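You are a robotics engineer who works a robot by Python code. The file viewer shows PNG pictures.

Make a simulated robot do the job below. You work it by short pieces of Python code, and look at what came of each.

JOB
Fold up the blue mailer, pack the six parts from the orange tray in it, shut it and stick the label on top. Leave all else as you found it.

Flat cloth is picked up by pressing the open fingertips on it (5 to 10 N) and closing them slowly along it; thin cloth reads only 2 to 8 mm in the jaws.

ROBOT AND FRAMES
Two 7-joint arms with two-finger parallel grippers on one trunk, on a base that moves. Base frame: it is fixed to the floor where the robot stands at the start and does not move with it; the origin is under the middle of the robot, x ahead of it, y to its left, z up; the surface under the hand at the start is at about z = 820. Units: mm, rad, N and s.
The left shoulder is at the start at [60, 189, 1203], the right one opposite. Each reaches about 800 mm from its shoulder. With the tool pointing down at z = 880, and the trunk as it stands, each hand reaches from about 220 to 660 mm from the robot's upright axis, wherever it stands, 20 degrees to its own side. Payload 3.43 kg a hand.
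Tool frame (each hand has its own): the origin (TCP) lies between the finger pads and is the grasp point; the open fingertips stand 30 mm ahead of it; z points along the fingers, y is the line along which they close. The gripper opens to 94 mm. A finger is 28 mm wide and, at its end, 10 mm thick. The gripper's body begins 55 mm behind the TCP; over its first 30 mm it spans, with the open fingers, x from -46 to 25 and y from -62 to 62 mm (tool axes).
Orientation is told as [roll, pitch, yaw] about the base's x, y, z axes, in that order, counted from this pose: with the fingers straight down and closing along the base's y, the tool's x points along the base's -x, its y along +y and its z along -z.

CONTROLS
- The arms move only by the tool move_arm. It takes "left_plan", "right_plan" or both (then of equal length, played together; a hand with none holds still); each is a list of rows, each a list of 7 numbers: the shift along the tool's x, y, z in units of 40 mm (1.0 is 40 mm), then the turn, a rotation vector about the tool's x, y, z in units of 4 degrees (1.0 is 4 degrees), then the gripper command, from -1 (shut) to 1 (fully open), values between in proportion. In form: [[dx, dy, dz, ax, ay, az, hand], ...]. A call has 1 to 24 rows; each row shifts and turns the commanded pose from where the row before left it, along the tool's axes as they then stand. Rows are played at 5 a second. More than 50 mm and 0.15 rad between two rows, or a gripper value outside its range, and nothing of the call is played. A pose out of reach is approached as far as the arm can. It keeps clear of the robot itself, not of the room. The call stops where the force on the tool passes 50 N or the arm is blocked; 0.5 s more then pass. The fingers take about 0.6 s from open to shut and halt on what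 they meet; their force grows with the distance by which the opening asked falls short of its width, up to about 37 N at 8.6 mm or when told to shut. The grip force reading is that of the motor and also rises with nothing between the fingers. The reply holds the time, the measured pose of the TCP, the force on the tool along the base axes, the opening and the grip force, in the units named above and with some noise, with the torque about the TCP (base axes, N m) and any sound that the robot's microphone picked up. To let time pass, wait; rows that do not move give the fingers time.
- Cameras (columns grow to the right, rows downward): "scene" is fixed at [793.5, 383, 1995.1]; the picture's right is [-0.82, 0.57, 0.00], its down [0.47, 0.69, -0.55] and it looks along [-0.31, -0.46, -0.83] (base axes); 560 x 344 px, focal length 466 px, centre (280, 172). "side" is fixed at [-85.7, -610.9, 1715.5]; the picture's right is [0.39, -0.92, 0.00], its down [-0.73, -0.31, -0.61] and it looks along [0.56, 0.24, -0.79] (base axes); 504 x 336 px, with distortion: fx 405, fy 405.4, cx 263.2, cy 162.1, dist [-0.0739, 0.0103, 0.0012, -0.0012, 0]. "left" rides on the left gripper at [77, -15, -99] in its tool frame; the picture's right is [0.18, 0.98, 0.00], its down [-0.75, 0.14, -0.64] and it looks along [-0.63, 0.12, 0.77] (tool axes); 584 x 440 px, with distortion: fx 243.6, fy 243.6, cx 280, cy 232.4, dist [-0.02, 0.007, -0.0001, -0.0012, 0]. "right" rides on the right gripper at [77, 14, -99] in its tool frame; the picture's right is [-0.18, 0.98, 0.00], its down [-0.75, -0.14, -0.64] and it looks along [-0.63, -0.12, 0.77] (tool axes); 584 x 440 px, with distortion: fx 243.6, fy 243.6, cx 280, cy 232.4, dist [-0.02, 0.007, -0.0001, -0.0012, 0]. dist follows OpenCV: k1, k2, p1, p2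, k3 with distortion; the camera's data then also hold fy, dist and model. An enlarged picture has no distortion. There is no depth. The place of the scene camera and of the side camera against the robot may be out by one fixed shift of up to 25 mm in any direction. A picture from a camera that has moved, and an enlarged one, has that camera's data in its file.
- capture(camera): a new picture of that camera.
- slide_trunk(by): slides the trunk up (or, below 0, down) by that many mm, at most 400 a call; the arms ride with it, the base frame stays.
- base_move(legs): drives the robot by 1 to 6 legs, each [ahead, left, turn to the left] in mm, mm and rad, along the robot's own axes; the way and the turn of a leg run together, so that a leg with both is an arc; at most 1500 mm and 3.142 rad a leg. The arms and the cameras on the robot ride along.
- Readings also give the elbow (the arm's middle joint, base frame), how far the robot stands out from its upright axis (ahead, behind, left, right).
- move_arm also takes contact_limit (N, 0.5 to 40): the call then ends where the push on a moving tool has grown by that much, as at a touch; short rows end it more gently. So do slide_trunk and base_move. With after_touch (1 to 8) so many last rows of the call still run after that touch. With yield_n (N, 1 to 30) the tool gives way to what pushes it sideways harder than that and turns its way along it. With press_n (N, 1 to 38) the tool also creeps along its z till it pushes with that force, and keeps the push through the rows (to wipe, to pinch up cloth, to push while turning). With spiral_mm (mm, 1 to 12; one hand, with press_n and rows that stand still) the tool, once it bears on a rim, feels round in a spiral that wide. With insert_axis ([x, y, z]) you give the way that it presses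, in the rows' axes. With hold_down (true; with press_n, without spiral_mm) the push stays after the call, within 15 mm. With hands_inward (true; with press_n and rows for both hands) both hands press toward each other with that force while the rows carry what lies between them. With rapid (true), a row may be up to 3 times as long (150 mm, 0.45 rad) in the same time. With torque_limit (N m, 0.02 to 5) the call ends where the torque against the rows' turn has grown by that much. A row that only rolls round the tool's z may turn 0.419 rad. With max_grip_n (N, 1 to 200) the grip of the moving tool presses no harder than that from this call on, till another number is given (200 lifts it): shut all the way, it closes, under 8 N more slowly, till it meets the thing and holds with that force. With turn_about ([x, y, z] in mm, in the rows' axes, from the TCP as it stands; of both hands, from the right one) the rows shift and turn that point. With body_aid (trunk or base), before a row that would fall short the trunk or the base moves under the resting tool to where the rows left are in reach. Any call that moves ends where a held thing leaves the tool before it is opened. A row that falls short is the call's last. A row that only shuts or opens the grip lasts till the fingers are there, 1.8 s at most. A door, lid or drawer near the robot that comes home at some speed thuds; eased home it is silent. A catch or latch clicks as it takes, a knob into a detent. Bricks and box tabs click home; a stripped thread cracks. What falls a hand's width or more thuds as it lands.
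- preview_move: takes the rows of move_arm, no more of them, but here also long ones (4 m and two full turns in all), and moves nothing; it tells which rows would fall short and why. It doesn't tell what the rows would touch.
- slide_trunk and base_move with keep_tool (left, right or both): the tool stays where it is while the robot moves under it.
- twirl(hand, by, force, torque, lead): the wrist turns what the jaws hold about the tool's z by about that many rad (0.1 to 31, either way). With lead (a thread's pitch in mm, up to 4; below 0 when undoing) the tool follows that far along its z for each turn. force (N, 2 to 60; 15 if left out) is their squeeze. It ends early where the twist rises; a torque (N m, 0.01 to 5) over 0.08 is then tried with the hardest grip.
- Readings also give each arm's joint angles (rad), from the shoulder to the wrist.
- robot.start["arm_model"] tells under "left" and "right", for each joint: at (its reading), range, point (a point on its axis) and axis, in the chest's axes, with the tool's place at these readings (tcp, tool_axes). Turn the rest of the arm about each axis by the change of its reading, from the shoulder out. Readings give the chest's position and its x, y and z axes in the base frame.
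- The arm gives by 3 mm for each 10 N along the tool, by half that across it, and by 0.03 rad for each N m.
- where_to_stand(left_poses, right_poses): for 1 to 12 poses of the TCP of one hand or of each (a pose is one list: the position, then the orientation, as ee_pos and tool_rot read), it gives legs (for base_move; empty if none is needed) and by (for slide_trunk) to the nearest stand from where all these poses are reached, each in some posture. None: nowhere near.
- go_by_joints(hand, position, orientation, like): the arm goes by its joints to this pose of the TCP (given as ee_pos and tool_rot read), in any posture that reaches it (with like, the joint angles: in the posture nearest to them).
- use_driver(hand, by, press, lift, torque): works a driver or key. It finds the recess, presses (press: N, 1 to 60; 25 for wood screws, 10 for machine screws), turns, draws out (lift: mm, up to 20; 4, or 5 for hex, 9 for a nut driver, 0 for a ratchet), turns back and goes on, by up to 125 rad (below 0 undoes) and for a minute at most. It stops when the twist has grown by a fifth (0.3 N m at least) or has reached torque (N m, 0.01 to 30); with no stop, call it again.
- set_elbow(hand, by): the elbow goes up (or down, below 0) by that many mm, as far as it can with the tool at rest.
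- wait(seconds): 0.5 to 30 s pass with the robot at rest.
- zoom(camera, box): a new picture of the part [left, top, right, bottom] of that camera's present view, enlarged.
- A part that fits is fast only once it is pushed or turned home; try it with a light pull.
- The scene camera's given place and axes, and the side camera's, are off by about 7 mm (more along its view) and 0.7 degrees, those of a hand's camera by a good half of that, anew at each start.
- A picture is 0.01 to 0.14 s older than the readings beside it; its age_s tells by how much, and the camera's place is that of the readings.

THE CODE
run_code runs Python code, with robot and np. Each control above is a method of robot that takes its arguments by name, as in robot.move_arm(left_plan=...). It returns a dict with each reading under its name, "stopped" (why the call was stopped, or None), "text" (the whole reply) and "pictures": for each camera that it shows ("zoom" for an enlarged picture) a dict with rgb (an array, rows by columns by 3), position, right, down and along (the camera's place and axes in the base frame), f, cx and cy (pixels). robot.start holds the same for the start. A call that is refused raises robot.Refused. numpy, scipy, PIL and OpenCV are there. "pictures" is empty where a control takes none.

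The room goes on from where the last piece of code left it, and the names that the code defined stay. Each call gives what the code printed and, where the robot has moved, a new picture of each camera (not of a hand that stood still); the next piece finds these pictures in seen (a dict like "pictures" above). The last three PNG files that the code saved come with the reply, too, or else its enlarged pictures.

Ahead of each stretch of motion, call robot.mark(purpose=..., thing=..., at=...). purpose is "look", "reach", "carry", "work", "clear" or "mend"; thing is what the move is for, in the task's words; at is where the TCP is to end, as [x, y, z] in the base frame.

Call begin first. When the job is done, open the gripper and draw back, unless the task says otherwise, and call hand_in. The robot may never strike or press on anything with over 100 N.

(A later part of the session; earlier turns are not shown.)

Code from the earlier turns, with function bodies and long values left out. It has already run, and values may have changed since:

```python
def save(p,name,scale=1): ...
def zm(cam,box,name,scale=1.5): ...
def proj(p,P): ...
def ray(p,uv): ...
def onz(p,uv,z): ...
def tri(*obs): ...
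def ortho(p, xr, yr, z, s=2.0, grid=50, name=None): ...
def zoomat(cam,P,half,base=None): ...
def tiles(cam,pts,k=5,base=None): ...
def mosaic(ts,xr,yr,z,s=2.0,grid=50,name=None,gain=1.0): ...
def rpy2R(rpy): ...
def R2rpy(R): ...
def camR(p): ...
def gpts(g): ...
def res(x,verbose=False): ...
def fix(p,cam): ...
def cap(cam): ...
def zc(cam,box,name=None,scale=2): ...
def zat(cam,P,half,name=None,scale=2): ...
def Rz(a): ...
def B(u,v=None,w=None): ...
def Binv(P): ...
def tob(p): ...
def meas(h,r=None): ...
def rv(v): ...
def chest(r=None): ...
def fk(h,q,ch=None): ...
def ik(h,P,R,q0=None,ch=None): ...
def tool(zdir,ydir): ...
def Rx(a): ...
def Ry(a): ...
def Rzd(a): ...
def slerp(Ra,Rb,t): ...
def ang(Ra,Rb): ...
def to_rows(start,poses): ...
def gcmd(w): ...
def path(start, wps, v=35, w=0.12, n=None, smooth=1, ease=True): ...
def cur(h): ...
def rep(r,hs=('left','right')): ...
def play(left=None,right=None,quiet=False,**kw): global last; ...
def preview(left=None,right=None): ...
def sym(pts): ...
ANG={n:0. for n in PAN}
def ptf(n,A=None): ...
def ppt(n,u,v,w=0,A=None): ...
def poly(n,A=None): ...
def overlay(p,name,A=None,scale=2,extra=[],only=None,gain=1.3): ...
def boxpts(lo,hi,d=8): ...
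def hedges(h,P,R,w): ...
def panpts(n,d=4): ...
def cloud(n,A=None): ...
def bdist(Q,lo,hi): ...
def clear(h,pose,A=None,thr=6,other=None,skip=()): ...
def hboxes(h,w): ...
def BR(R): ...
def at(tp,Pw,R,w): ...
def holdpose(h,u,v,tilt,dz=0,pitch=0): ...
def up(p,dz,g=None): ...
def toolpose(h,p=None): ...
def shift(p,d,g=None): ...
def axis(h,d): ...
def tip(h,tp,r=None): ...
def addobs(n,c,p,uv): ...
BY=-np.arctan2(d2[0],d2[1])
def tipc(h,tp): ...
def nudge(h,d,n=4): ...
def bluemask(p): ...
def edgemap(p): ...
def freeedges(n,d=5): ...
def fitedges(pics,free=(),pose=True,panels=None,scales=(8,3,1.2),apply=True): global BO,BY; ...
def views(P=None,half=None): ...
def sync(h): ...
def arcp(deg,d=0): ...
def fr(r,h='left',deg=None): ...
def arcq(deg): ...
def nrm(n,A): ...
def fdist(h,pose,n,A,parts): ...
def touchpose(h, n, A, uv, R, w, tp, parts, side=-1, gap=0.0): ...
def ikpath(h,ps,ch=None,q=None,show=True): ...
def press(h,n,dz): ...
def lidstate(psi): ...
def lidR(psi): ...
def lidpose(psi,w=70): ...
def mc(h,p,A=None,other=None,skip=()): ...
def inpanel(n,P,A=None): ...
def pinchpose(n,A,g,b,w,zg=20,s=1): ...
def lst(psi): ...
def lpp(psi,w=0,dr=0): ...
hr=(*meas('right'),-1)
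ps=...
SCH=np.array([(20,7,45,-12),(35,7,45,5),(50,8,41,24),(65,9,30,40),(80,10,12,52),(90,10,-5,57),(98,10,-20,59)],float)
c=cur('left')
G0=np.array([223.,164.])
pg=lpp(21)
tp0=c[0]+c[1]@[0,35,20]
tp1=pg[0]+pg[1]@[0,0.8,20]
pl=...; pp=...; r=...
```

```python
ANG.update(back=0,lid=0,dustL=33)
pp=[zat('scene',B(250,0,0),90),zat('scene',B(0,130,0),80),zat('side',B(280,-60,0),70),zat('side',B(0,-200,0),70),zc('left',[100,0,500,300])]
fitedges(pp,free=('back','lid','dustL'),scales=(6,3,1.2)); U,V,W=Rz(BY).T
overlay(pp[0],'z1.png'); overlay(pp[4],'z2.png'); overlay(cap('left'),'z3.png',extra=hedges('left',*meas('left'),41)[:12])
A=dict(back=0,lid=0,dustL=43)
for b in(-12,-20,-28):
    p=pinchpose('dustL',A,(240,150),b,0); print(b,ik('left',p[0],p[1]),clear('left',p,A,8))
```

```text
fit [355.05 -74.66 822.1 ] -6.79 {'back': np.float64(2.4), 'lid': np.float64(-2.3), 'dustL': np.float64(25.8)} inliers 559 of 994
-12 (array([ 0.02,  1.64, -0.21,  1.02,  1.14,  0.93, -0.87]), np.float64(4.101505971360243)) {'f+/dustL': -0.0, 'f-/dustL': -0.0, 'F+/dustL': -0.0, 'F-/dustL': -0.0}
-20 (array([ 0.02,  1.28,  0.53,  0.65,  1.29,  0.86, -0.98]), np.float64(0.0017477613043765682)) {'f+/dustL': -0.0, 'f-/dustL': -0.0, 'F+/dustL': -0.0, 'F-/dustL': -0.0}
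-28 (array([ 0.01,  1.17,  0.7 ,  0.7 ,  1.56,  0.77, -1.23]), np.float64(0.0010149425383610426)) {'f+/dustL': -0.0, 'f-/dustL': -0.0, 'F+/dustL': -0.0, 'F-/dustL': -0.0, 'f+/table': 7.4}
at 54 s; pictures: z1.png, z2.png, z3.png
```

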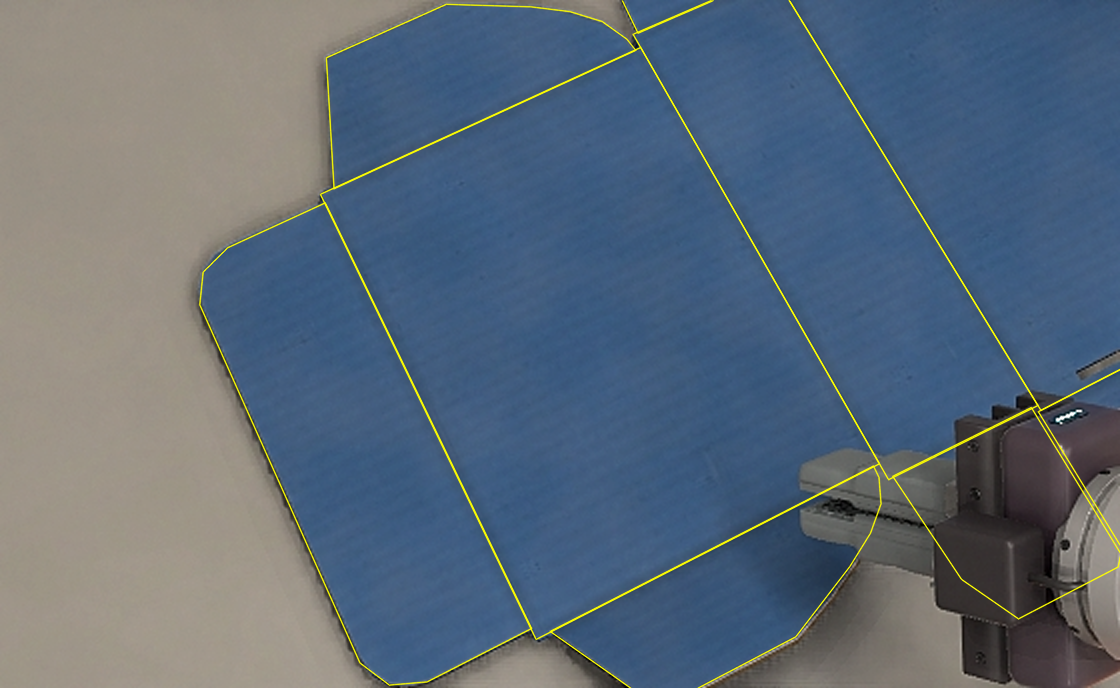

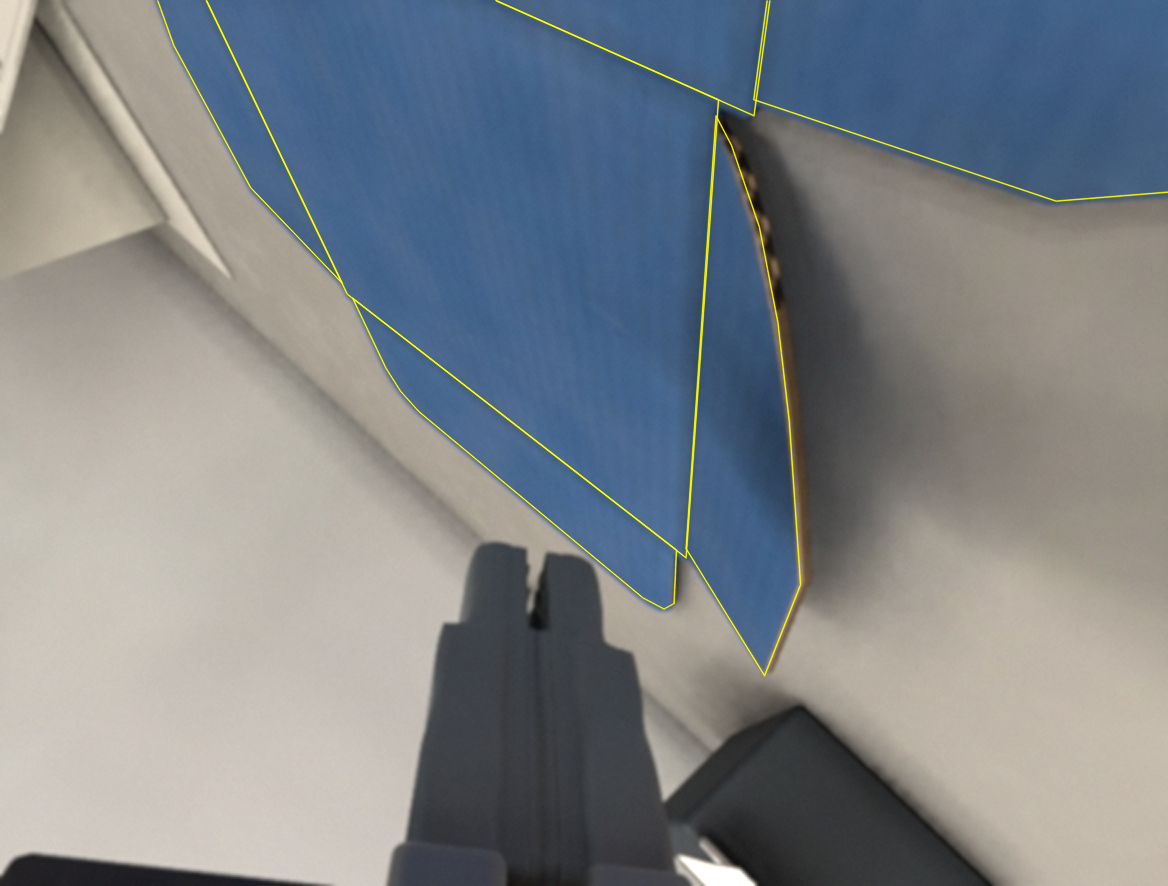

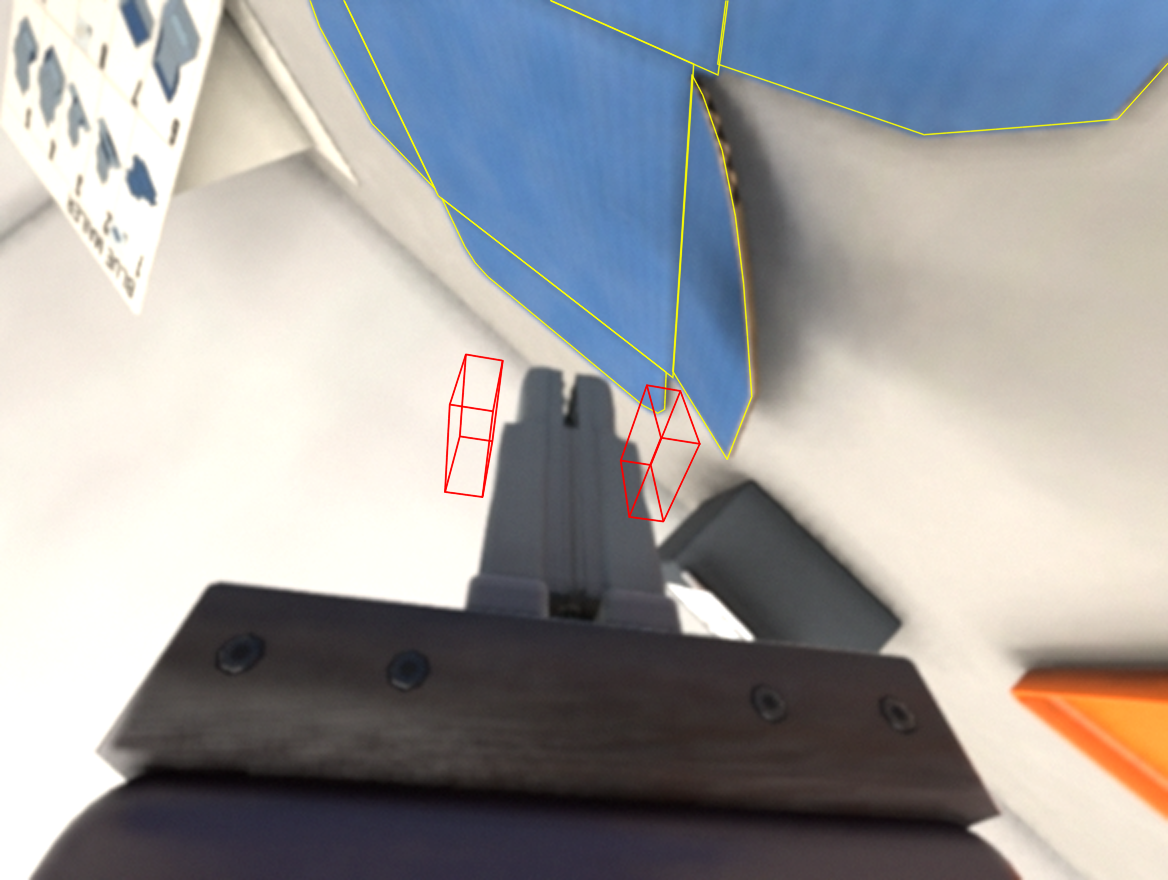

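```python
ANG.update(back=1,lid=-1,dustL=27.5)
sync('left'); c=cur('left'); c=(c[0],c[1],gcmd(3))
G0=np.array([240.,151.]); b0=-22
def fl(delta): return dict(back=1,lid=-1,dustL=delta)
pg=pinchpose('dustL',fl(41),G0,b0,0); Rg=pg[1]
def tipon(delta,d,w):
    v=114.1+d; u=G0[0]-(v-G0[1])*np.tan(np.radians(-b0))
    return at((0,0,30),ppt('dustL',u,v,-0.75,fl(delta)),Rg,w)
way=[tipon(27.5,80,18),tipon(27.5,66,18),tipon(28,54,17),tipon(31,43,16),tipon(36,34,14),tipon(40,28.5,12)]
for p,dl in zip(way,(27.5,27.5,27.5,30,33,36)): print(clear('left',p,fl(dl),5))
pl=path(c,[shift(tipon(27.5,88,18),22*W),tipon(27.5,82,18)],v=22); print([mc('left',p) for p in pl])
preview(pl+way+[pg])
```

```text
{}
{}
{}
{'f+/dustL': 3.3, 'F+/dustL': 3.4}
{'f+/dustL': 1.6, 'F+/dustL': 1.1}
{'f+/dustL': 1.6, 'F+/dustL': 0.9, 'f+/table': 4.8}
['-', 'f+/dustL 36', 'f+/dustL 33', 'f+/dustL 32', 'f+/dustL 26', 'f-/dustL 18']
every row is in reach
at 54 s; pictures: scene, left, side
```

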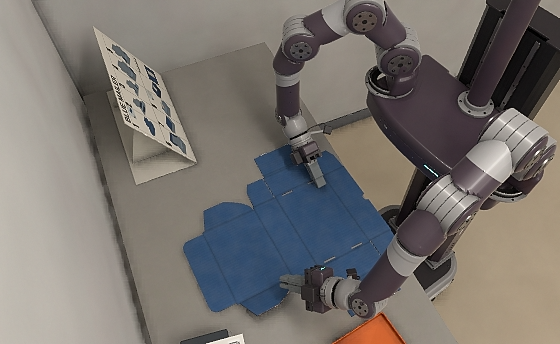

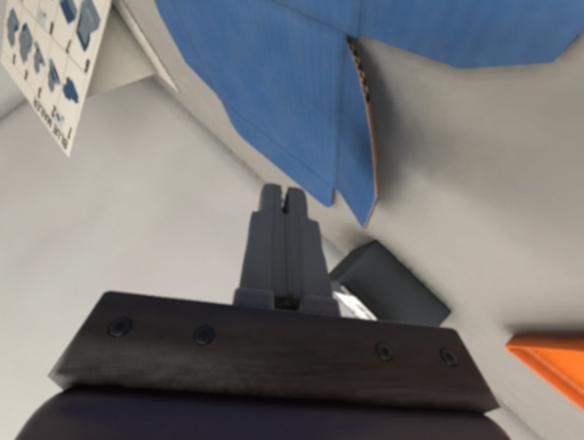

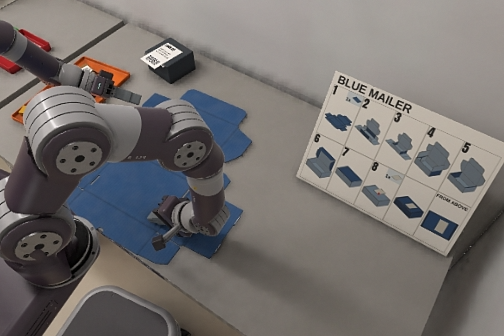

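```python
robot.mark(purpose='mend',thing='side flap of the lid: pinch it',at=[float(a) for a in pg[0]])
pl=[(p[0],p[1],gcmd(18)) for p in pl]
r=play(left=pl+way[1:],max_grip_n=200)
zc('left',[130,40,470,300],'z1.png')
```

```text
t 57.4 stopped: None {'right_still pressing with': 35, "left joints allow a turn about the tool's z of": [2.094, -4.189]}
  left P [605.5  56.2 860.9] cmd-P [-1.37 -2.5  -1.69] dR 0.2 F [1.8, 3.4, 1.3] T [0.06, -0.03, -0.06] w 12.4 0.5 q [ 0.04  1.25  0.6   0.65  1.36  0.87 -1.04]
at 57 s; pictures: scene, left, side, z1.png
```

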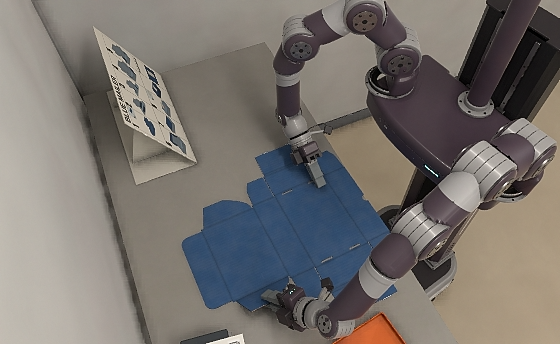

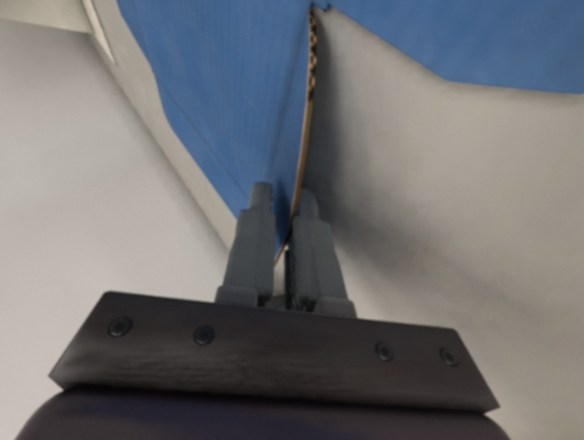

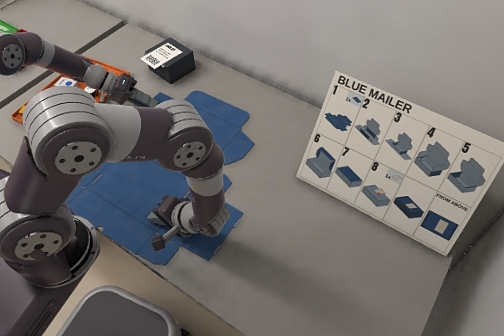

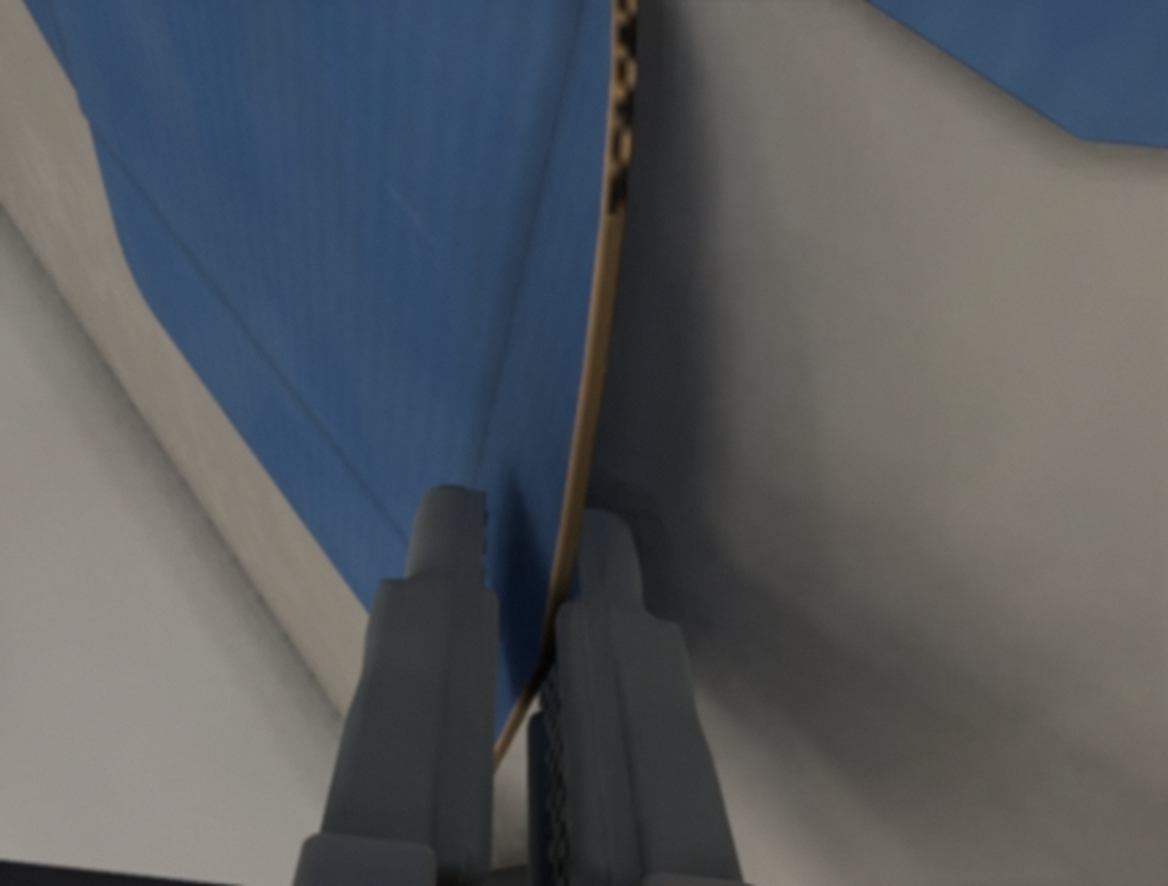

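```python
ANG.update(back=1,lid=-1,dustL=35)
pp=[zat('scene',B(250,0,0),90),zat('scene',B(0,130,0),80),zat('side',B(280,-60,0),70),zat('side',B(0,-200,0),70),zc('left',[100,0,500,300])]
fitedges(pp,free=('back','lid','dustL'),scales=(6,3,1.2)); U,V,W=Rz(BY).T
overlay(pp[0],'z1.png'); overlay(pp[4],'z2.png'); zat('right',B(240,160,25),45,'z3.png')
sync('left'); c=cur('left')
print(((poly('dustL')-c[0])@c[1]).round(1))
print(clear('left',c,None,8))
```

```text
fit [357.39 -77.06 822.1 ] -8.44 {'back': np.float64(0.9), 'lid': np.float64(-1.3), 'dustL': np.float64(32.9)} inliers 557 of 988
[[ 88.5  -5.3  34. ]
 [ 84.7  -4.3  27.8]
 [ 73.8  -2.4  17.6]
 [ 59.   -0.8  11.1]
 [ 41.    0.5   7.1]
 [  1.8   3.    2.6]
 [-53.5   2.2  26.6]
 [-49.3  -7.2  93.7]]
{'f+/dustL': 3.1, 'f-/dustL': 4.8, 'F+/dustL': 3.0, 'f+/table': 6.6}
at 57 s; pictures: z1.png, z2.png, z3.png
```

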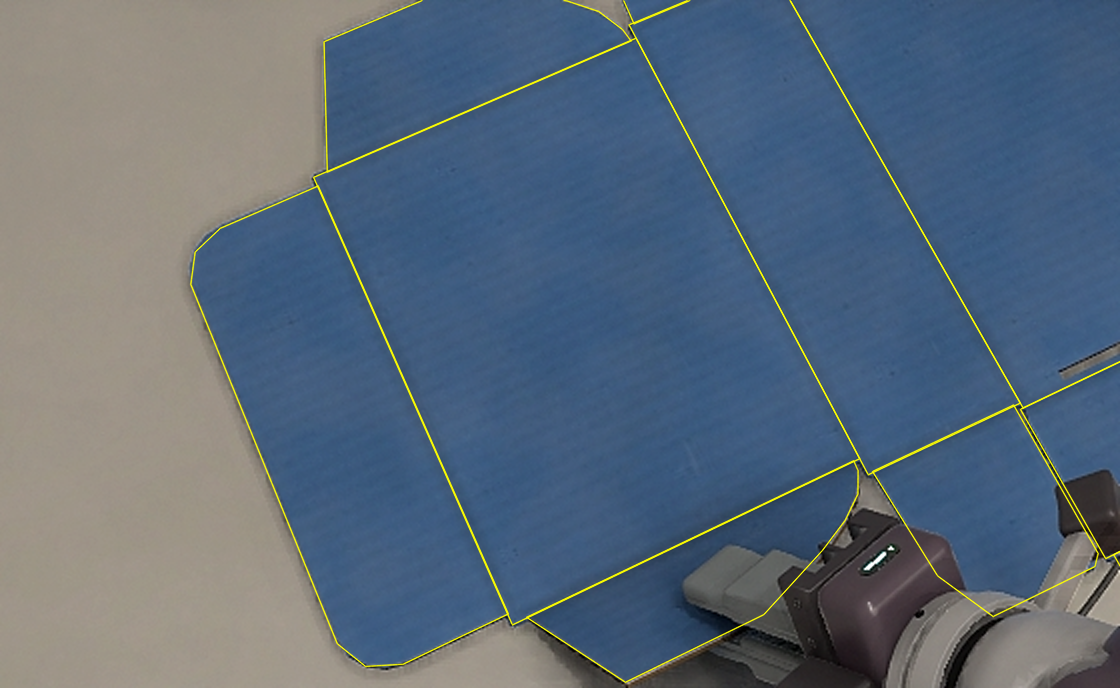

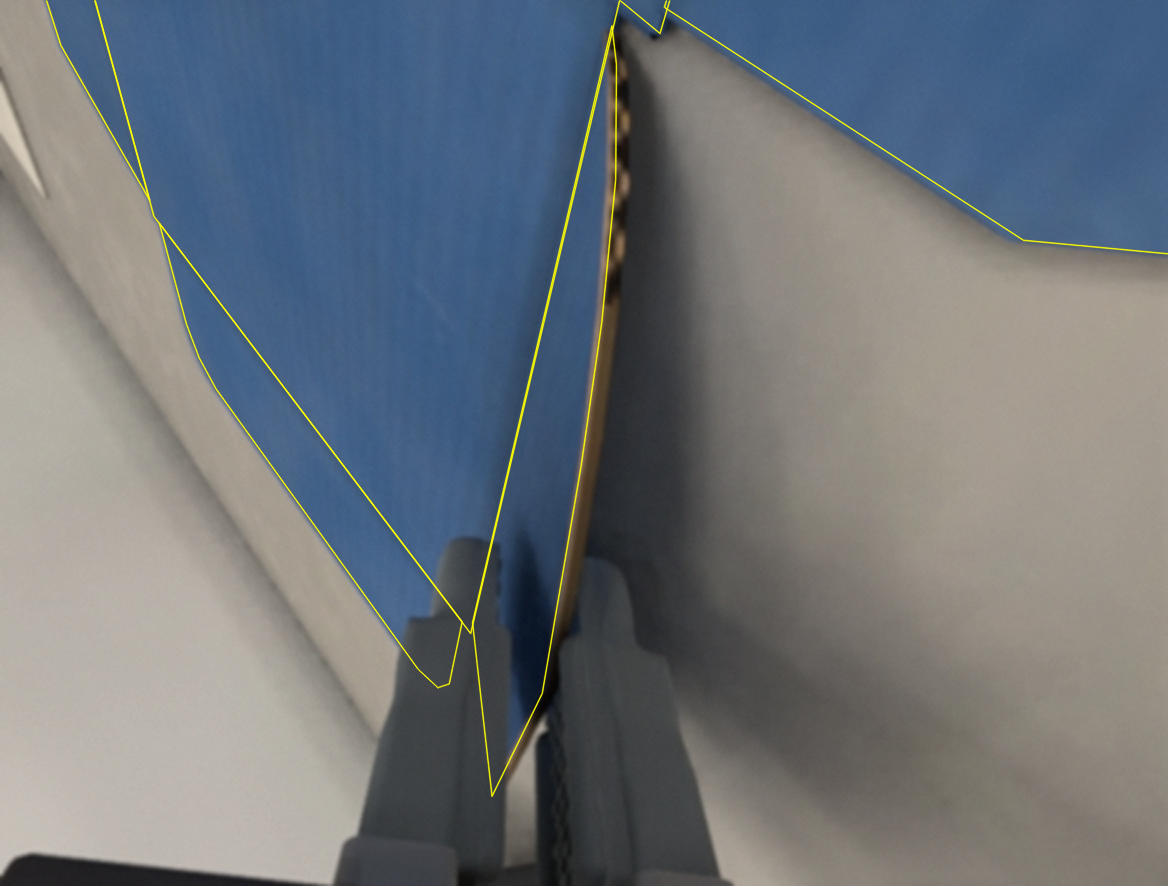

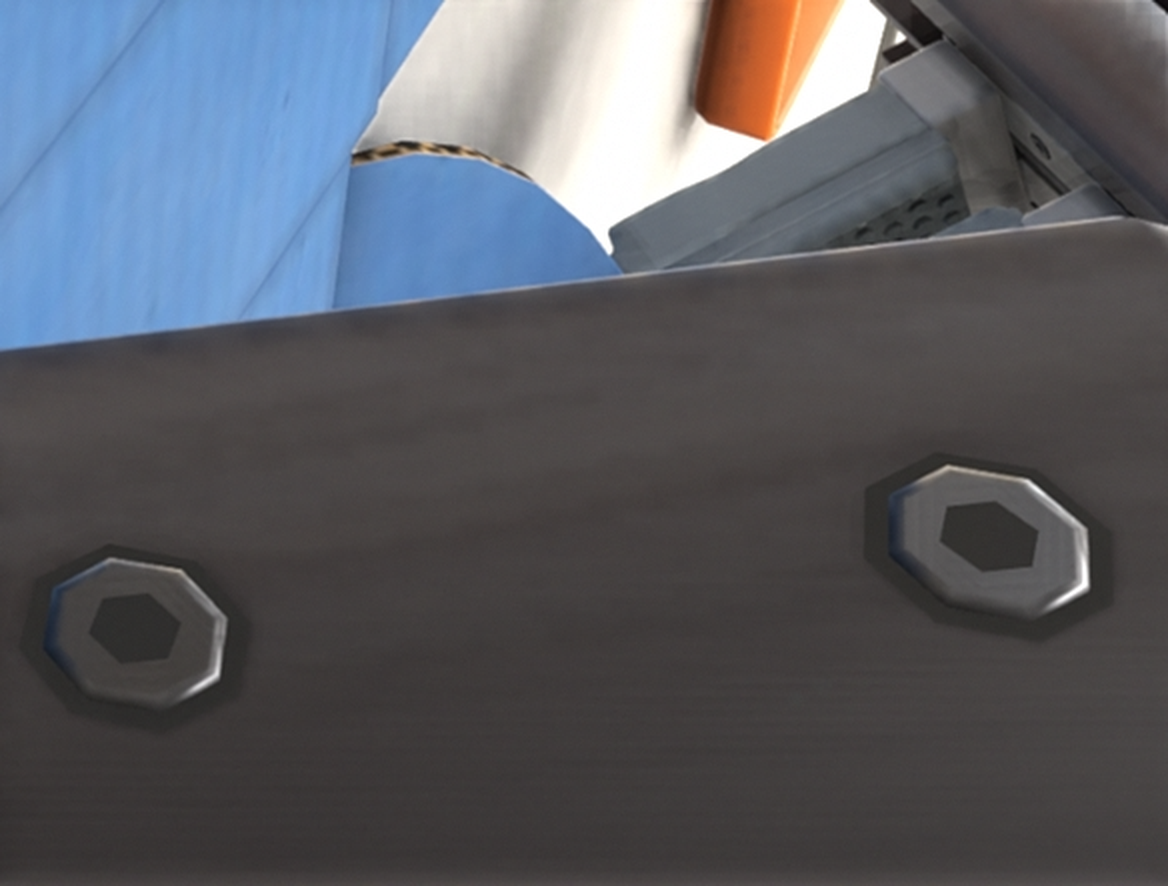

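```python
hd=c[1][:,2].copy(); hd[2]=0; hd/=np.linalg.norm(hd)
robot.mark(purpose='reach',thing='side flap of the lid: pinch it',at=[float(a) for a in c[0]+14*hd-4*W])
# the commanded pose is about 2 mm ahead of the loaded one
pl=[shift(c,a*hd+b*W) for a,b in((-4.5,-2),(-4,-4.5),(2,-4.8),(8,-4.8),(12,-4.2),(12,-4.2),(12,-4.2))]
r=play(left=pl); sync('left'); c=cur('left')
pp=[zat('scene',B(250,0,0),90),zat('scene',B(0,130,0),80),zat('side',B(280,-60,0),70),zat('side',B(0,-200,0),70),zc('left',[100,0,500,300])]
ANG['dustL']=40; fitedges(pp,free=('back','lid','dustL'),scales=(6,3,1.2)); U,V,W=Rz(BY).T
print(((poly('dustL')-c[0])@c[1]).round(1)); print(clear('left',c,None,8)); zc('left',[180,90,400,300],'z1.png');
```

```text
t 58.8 stopped: None {'left_mean force': [-0.28, 0.3, -0.39], 'right_mean force': [4.43, -1.48, 34.74], 'right_still pressing with': 35, "left joints allow a turn about the tool's z of": [2.269, -4.189]}
  left P [609.4  43.  855.2] cmd-P [-0.39  2.06  1.59] dR 0.1 F [-0.3, 1.2, 0.1] T [0.0, 0.02, 0.01] w 12.4 0.2 q [ 0.01  1.29  0.57  0.62  1.36  0.86 -1.02]
fit [359.55 -78.62 822.1 ] -9.76 {'back': np.float64(1.7), 'lid': np.float64(-1.5), 'dustL': np.float64(32.6)} inliers 537 of 1007
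[[ 85.9  -5.8  24.7]
 [ 82.1  -4.8  18.6]
 [ 71.   -3.    8.4]
 [ 56.1  -1.6   2.1]
 [ 38.   -0.5  -1.7]
 [ -1.2   1.2  -5.7]
 [-56.3  -0.8  18.9]
 [-51.1 -11.   85.8]]
{'f+/dustL': 6.0, 'f-/dustL': 1.6, 'F+/dustL': 4.8, 'F-/dustL': 5.2, 'f+/table': 0.9}
at 59 s; pictures: scene, left, side, z1.png
```

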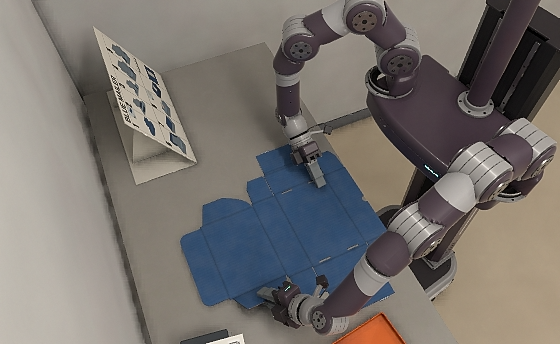

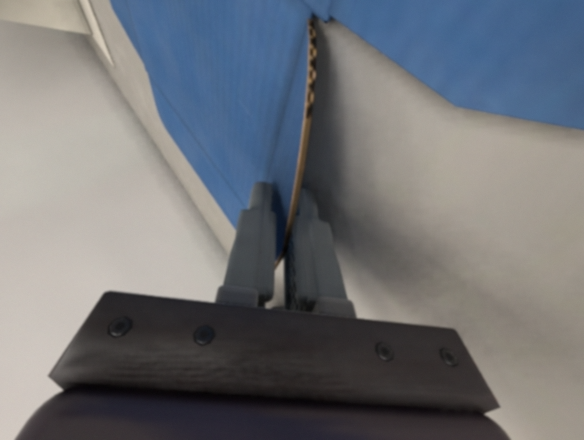

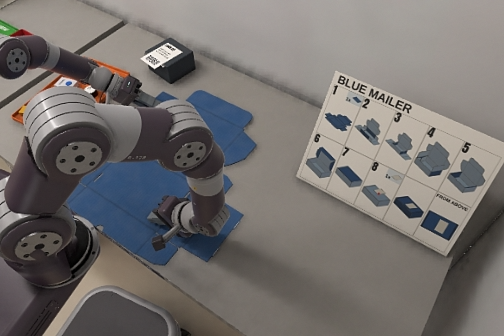

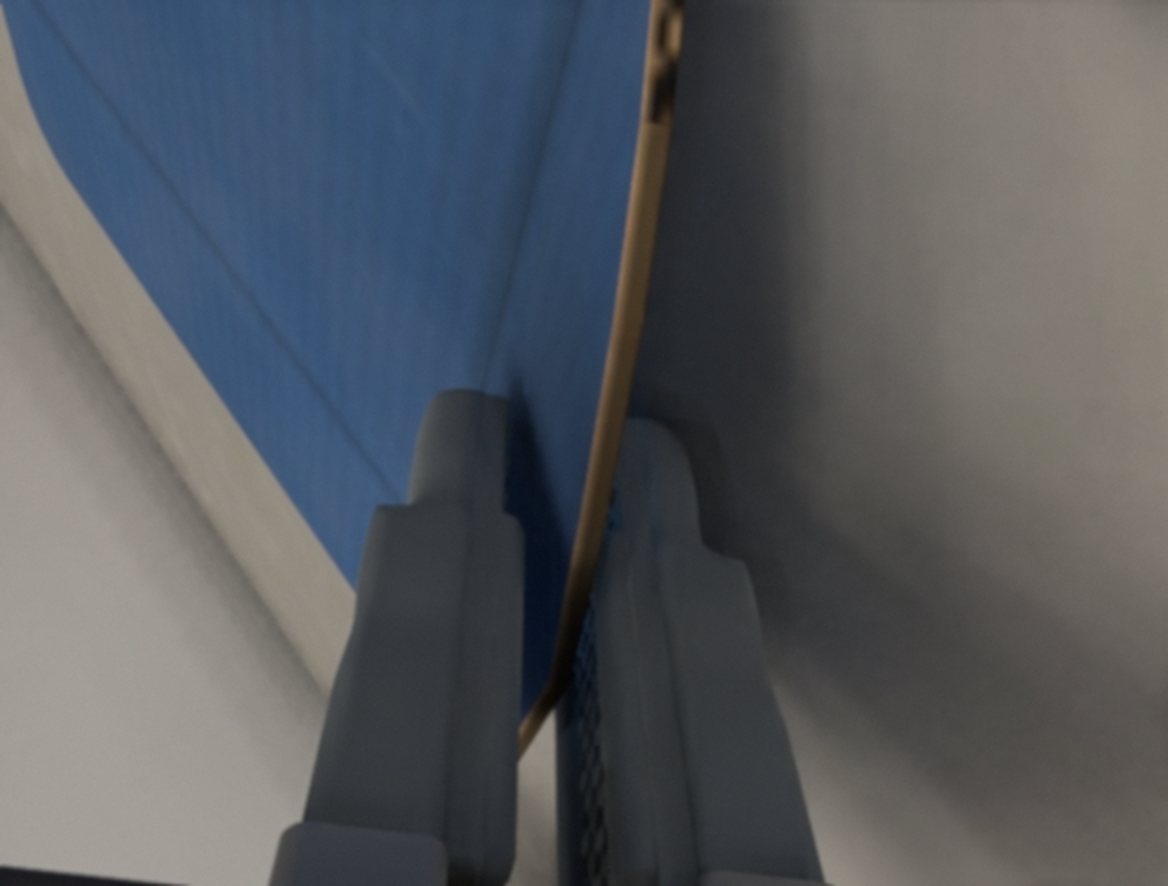

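```python
zf=ptf('dustL')[0].T@Rz(BY).T@c[1][:,2]; bnow=np.degrees(np.arctan2(-zf[0],-zf[1])); G0=inpanel('dustL',c[0]+c[1]@[0,0,2])[:2]; print(bnow,G0)
A=dict(back=2,lid=0,dustL=41)
pg=pinchpose('dustL',A,G0,bnow,0,zg=2); print(Binv(pg[0])-Binv(c[0]),np.degrees(ang(pg[1],c[1])))
pl=[(c[0]+(pg[0]-c[0])*f,slerp(c[1],pg[1],f),-1) for f in(.3,.65,1,1,1,1)]
r=play(left=pl,max_grip_n=12); zc('left',[180,90,400,300],'z1.png');
```

```text
-24.303257266036525 [226.14 170.4 ]
[-1.31 -4.9   9.18] 3.660128429689473
t 60.1 stopped: None {'left_mean force': [-0.98, 1.32, -0.67], 'right_mean force': [3.7, -1.79, 34.5], 'right_still pressing with': 35, "left joints allow a turn about the tool's z of": [2.094, -4.189]}
  left P [607.2  40.8 865.3] cmd-P [-0.2  -1.72 -0.8 ] dR 0.3 F [-0.6, 0.4, -0.3] T [-0.01, -0.02, 0.08] w 6.9 10.9 q [ 0.01  1.23  0.63  0.62  1.43  0.87 -1.13]
at 60 s; pictures: scene, left, side, z1.png
```

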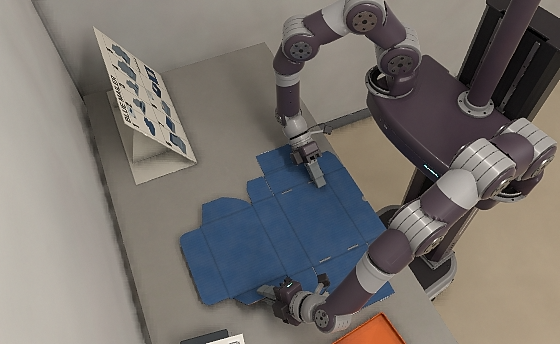

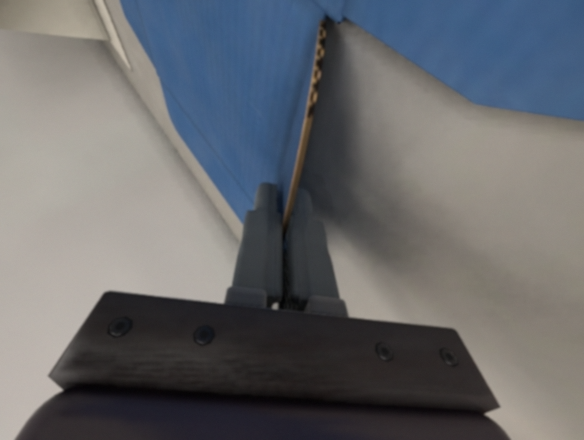

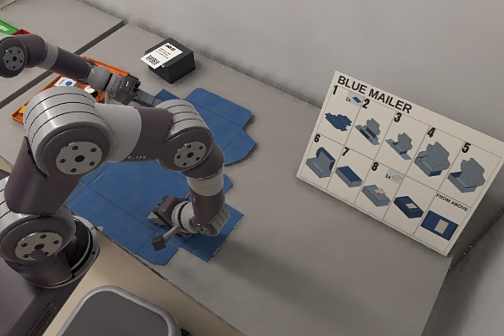

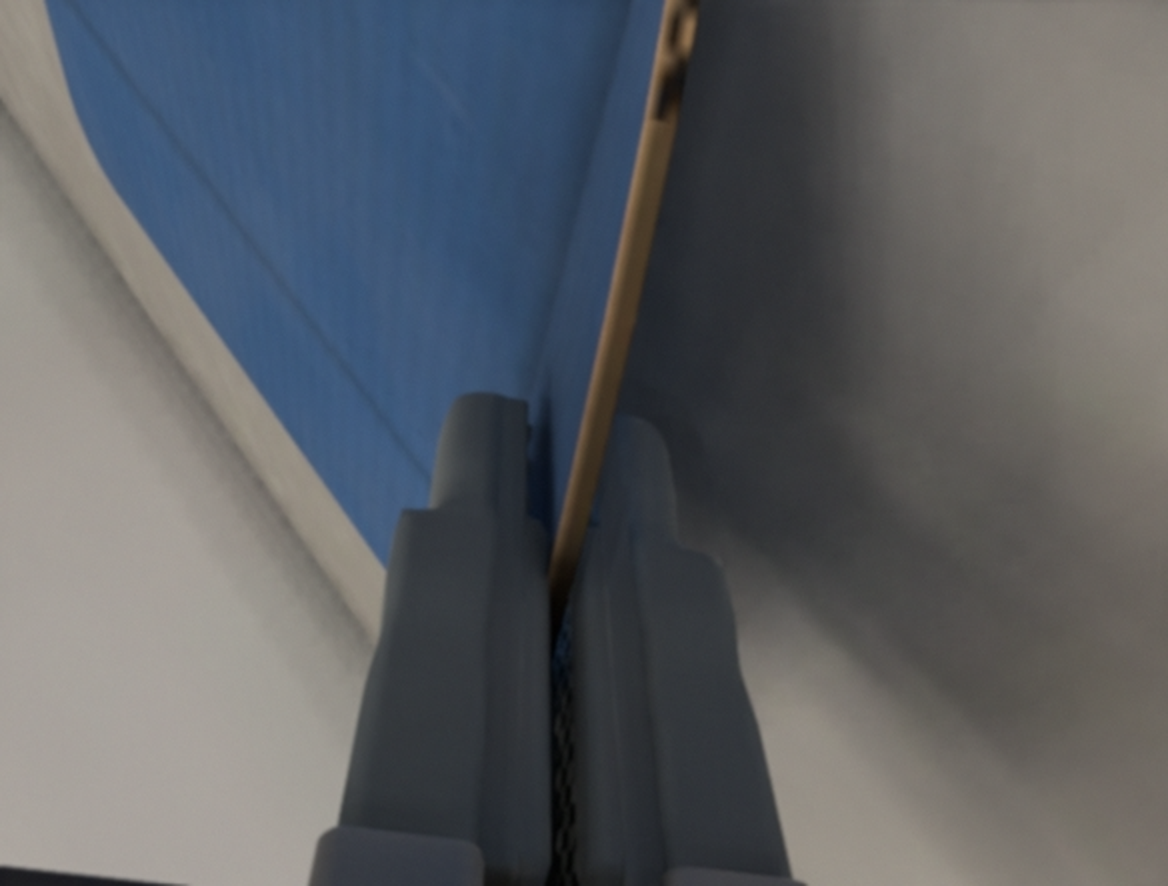

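```python
SCH=np.array([(2,0,41,-24.3),(8,3,42,-22),(20,7,44,-12),(35,7,45,5),(50,8,41,24),(65,9,30,40),(80,10,12,52),(90,10,-5,57),(98,10,-20,59)],float)
def lpp(psi,w=0):
    b=np.interp(psi,SCH[:,0],SCH[:,3]); p=pinchpose('dustL',lst(psi),G0+[0,-4*(b+24.3)/83],b,w,zg=2); return (p[0],p[1],-1 if w==0 else p[2])
pl=[lpp(a) for a in(4,8,13,18,22,26,30,34,38,42,46,49,50,50,50)]
preview(pl)
robot.mark(purpose='work',thing='blue mailer: fold the back wall up',at=[float(a) for a in pl[-1][0]])
r=play(left=pl); print(r['text'][:80])
ANG.update(lst(50))
pp=[zat('scene',B(120,0,80),110),zat('side',B(120,0,80),110),zat('scene',B(-20,100,0),80),zat('side',B(0,-200,0),70),cap('left')]
fitedges(pp,free=('back','lid','dustL'),scales=(10,4,1.2)); U,V,W=Rz(BY).T
overlay(pp[0],'z1.png'); overlay(pp[4],'z3.png'); sync('left'); c=cur('left'); print(((poly('dustL')-c[0])@c[1]).round(1))
```

```text
every row is in reach
t 63.2 stopped: None {'left_mean force': [4.35, 3.32, 1.02], 'right_mean force': [2.69, -2.66, 34.79], 'right_still pressing with': 35, "left joints allow a turn about the tool's z of": [1.396, -5.061]}
  left P [522.   53.3 956.5] cmd-P [-2.16 -1.    1.6 ] dR 0.5 F [4.7, 2.4, 0.4] T [0.0, -0.1, 0.23] w 7.0 10.7 q [ 0.03  0.56  1.06  0.91  1.25  0.88 -1.79]
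time_s: 63.2
left_ee_pos: [522.0, 53.3, 956.5]
left_tool_rot: [-0.538, -0.691, -
fit [359.25 -78.32 822.1 ] -9.65 {'back': np.float64(46.3), 'lid': np.float64(8.6), 'dustL': np.float64(48.1)} inliers 636 of 1467
[[ 41.5   0.9  82.4]
 [ 43.2   0.1  75.4]
 [ 42.7  -1.2  60.3]
 [ 36.9  -2.2  45.2]
 [ 27.   -2.8  29.6]
 [  2.6  -3.5  -1.4]
 [-53.4  -0.7 -23.8]
 [-97.9   7.9  26.9]]
at 63 s; pictures: scene, left, side, z1.png, z3.png
```

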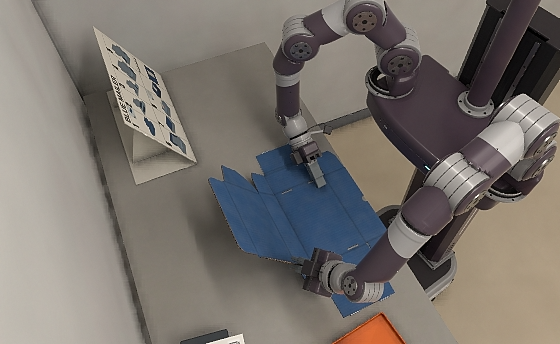

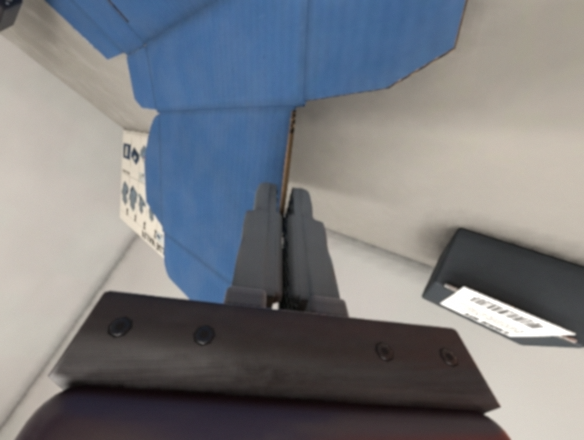

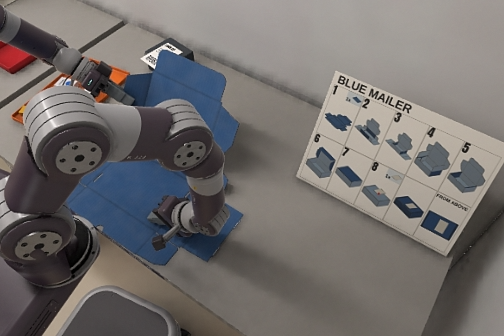

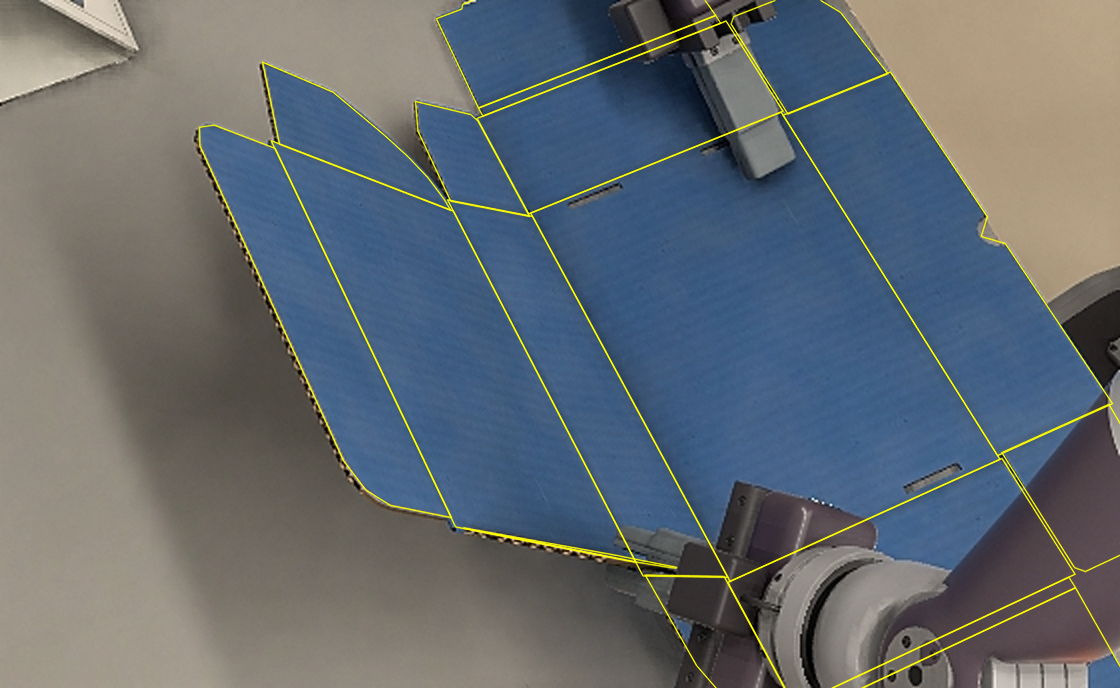

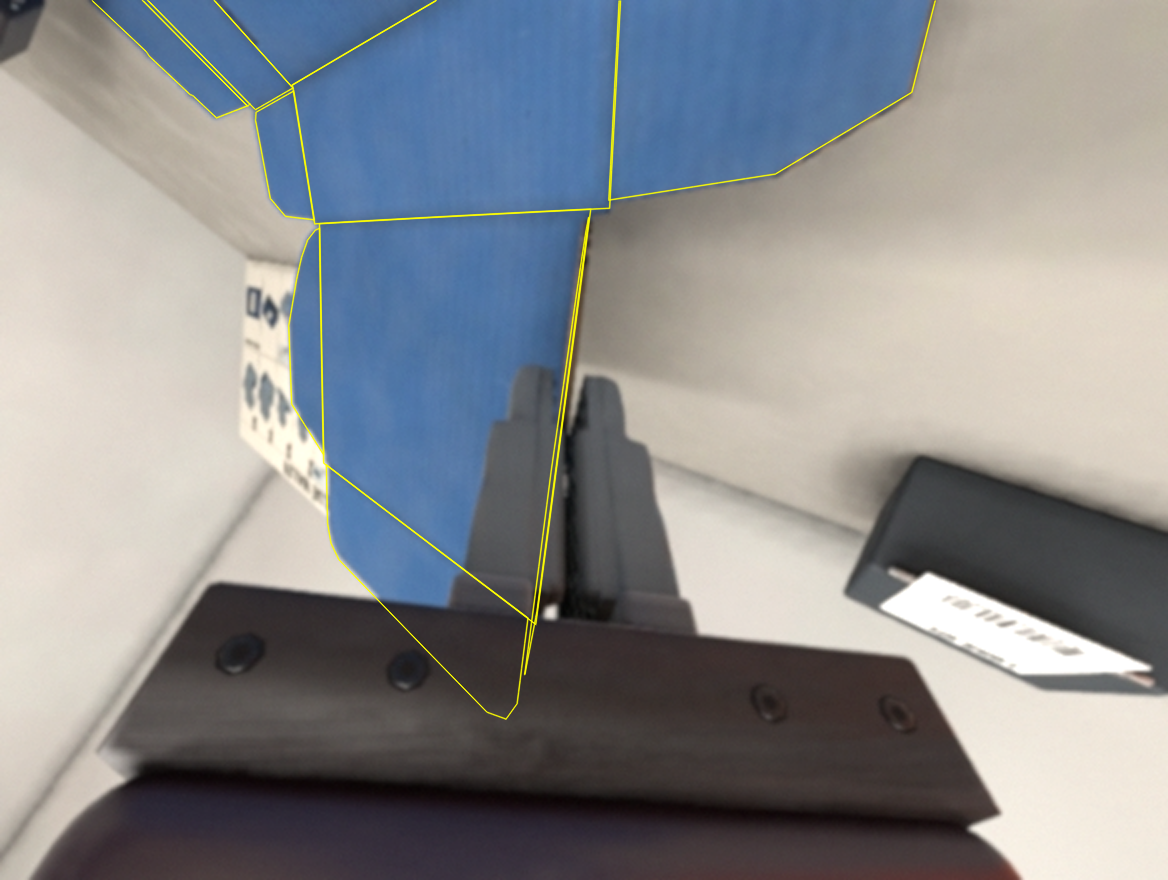

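```python
ANG['dustL']=44; tpA=np.array([-11,0,-1.]); q=inpanel('dustL',c[0]+c[1]@tpA); print(q); G1=q[:2]
zf=ptf('dustL')[0].T@Rz(BY).T@c[1][:,2]; bnow=np.degrees(np.arctan2(-zf[0],-zf[1])); print(bnow)
SCH=np.array([(47.5,9,42,bnow),(55,9,38,31),(65,9,29,41),(80,10,10,52),(90,10,-8,57),(97,10,-24,60)],float)
def lpp(psi,w=0):
    b=np.interp(psi,SCH[:,0],SCH[:,3]); p=pinchpose('dustL',lst(psi),G1,b,w,zg=0); P=p[0]-p[1]@tpA
    return (P,p[1],-1 if w==0 else p[2])
p0=lpp(47.5); print('offset',Binv(p0[0])-Binv(c[0]),np.degrees(ang(p0[1],c[1])))
pl=[lpp(a) for a in(50,54,58,62,66,70,73.5,77,80,83,86,88.5,91,93,95,97,97,97)]
ikpath('left',pl[::3]); preview(pl); print(((poly('dustL',lst(97))-pl[-1][0])@pl[-1][1]).round(1))
```

```text
[236.65 172.29   1.14]
21.72872105289728
offset [-1.52  2.34 -0.15] 1.9525094128139493
   [131. 161. 137.] [ 0.04  0.55  1.06  0.92  1.23  0.89 -1.8 ] 0.0
   [108. 169. 144.] [ 0.05  0.49  1.07  0.95  1.06  0.92 -1.91] 0.0
   [ 91. 176. 145.] [ 0.06  0.47  1.05  1.    0.96  0.93 -2.15] 0.0
   [ 81. 180. 146.] [ 0.05  0.41  1.09  1.    0.86  0.9  -2.37] 0.0
   [ 78. 180. 148.] [ 0.01  0.36  1.12  0.99  0.77  0.87 -2.56] 0.0
   [ 77. 175. 152.] [-0.03  0.31  1.14  1.    0.68  0.82 -2.7 ] 0.0
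every row is in reach
[[-21.7   0.   97. ]
 [-15.9  -0.   92.5]
 [ -6.8   0.   80.4]
 [ -1.9   0.   64.9]
 [  0.1  -0.   46.5]
 [  0.3  -0.    7. ]
 [-29.9   0.  -45.2]
 [-96.7   0.  -33.1]]
at 63 s; pictures: scene, side
```

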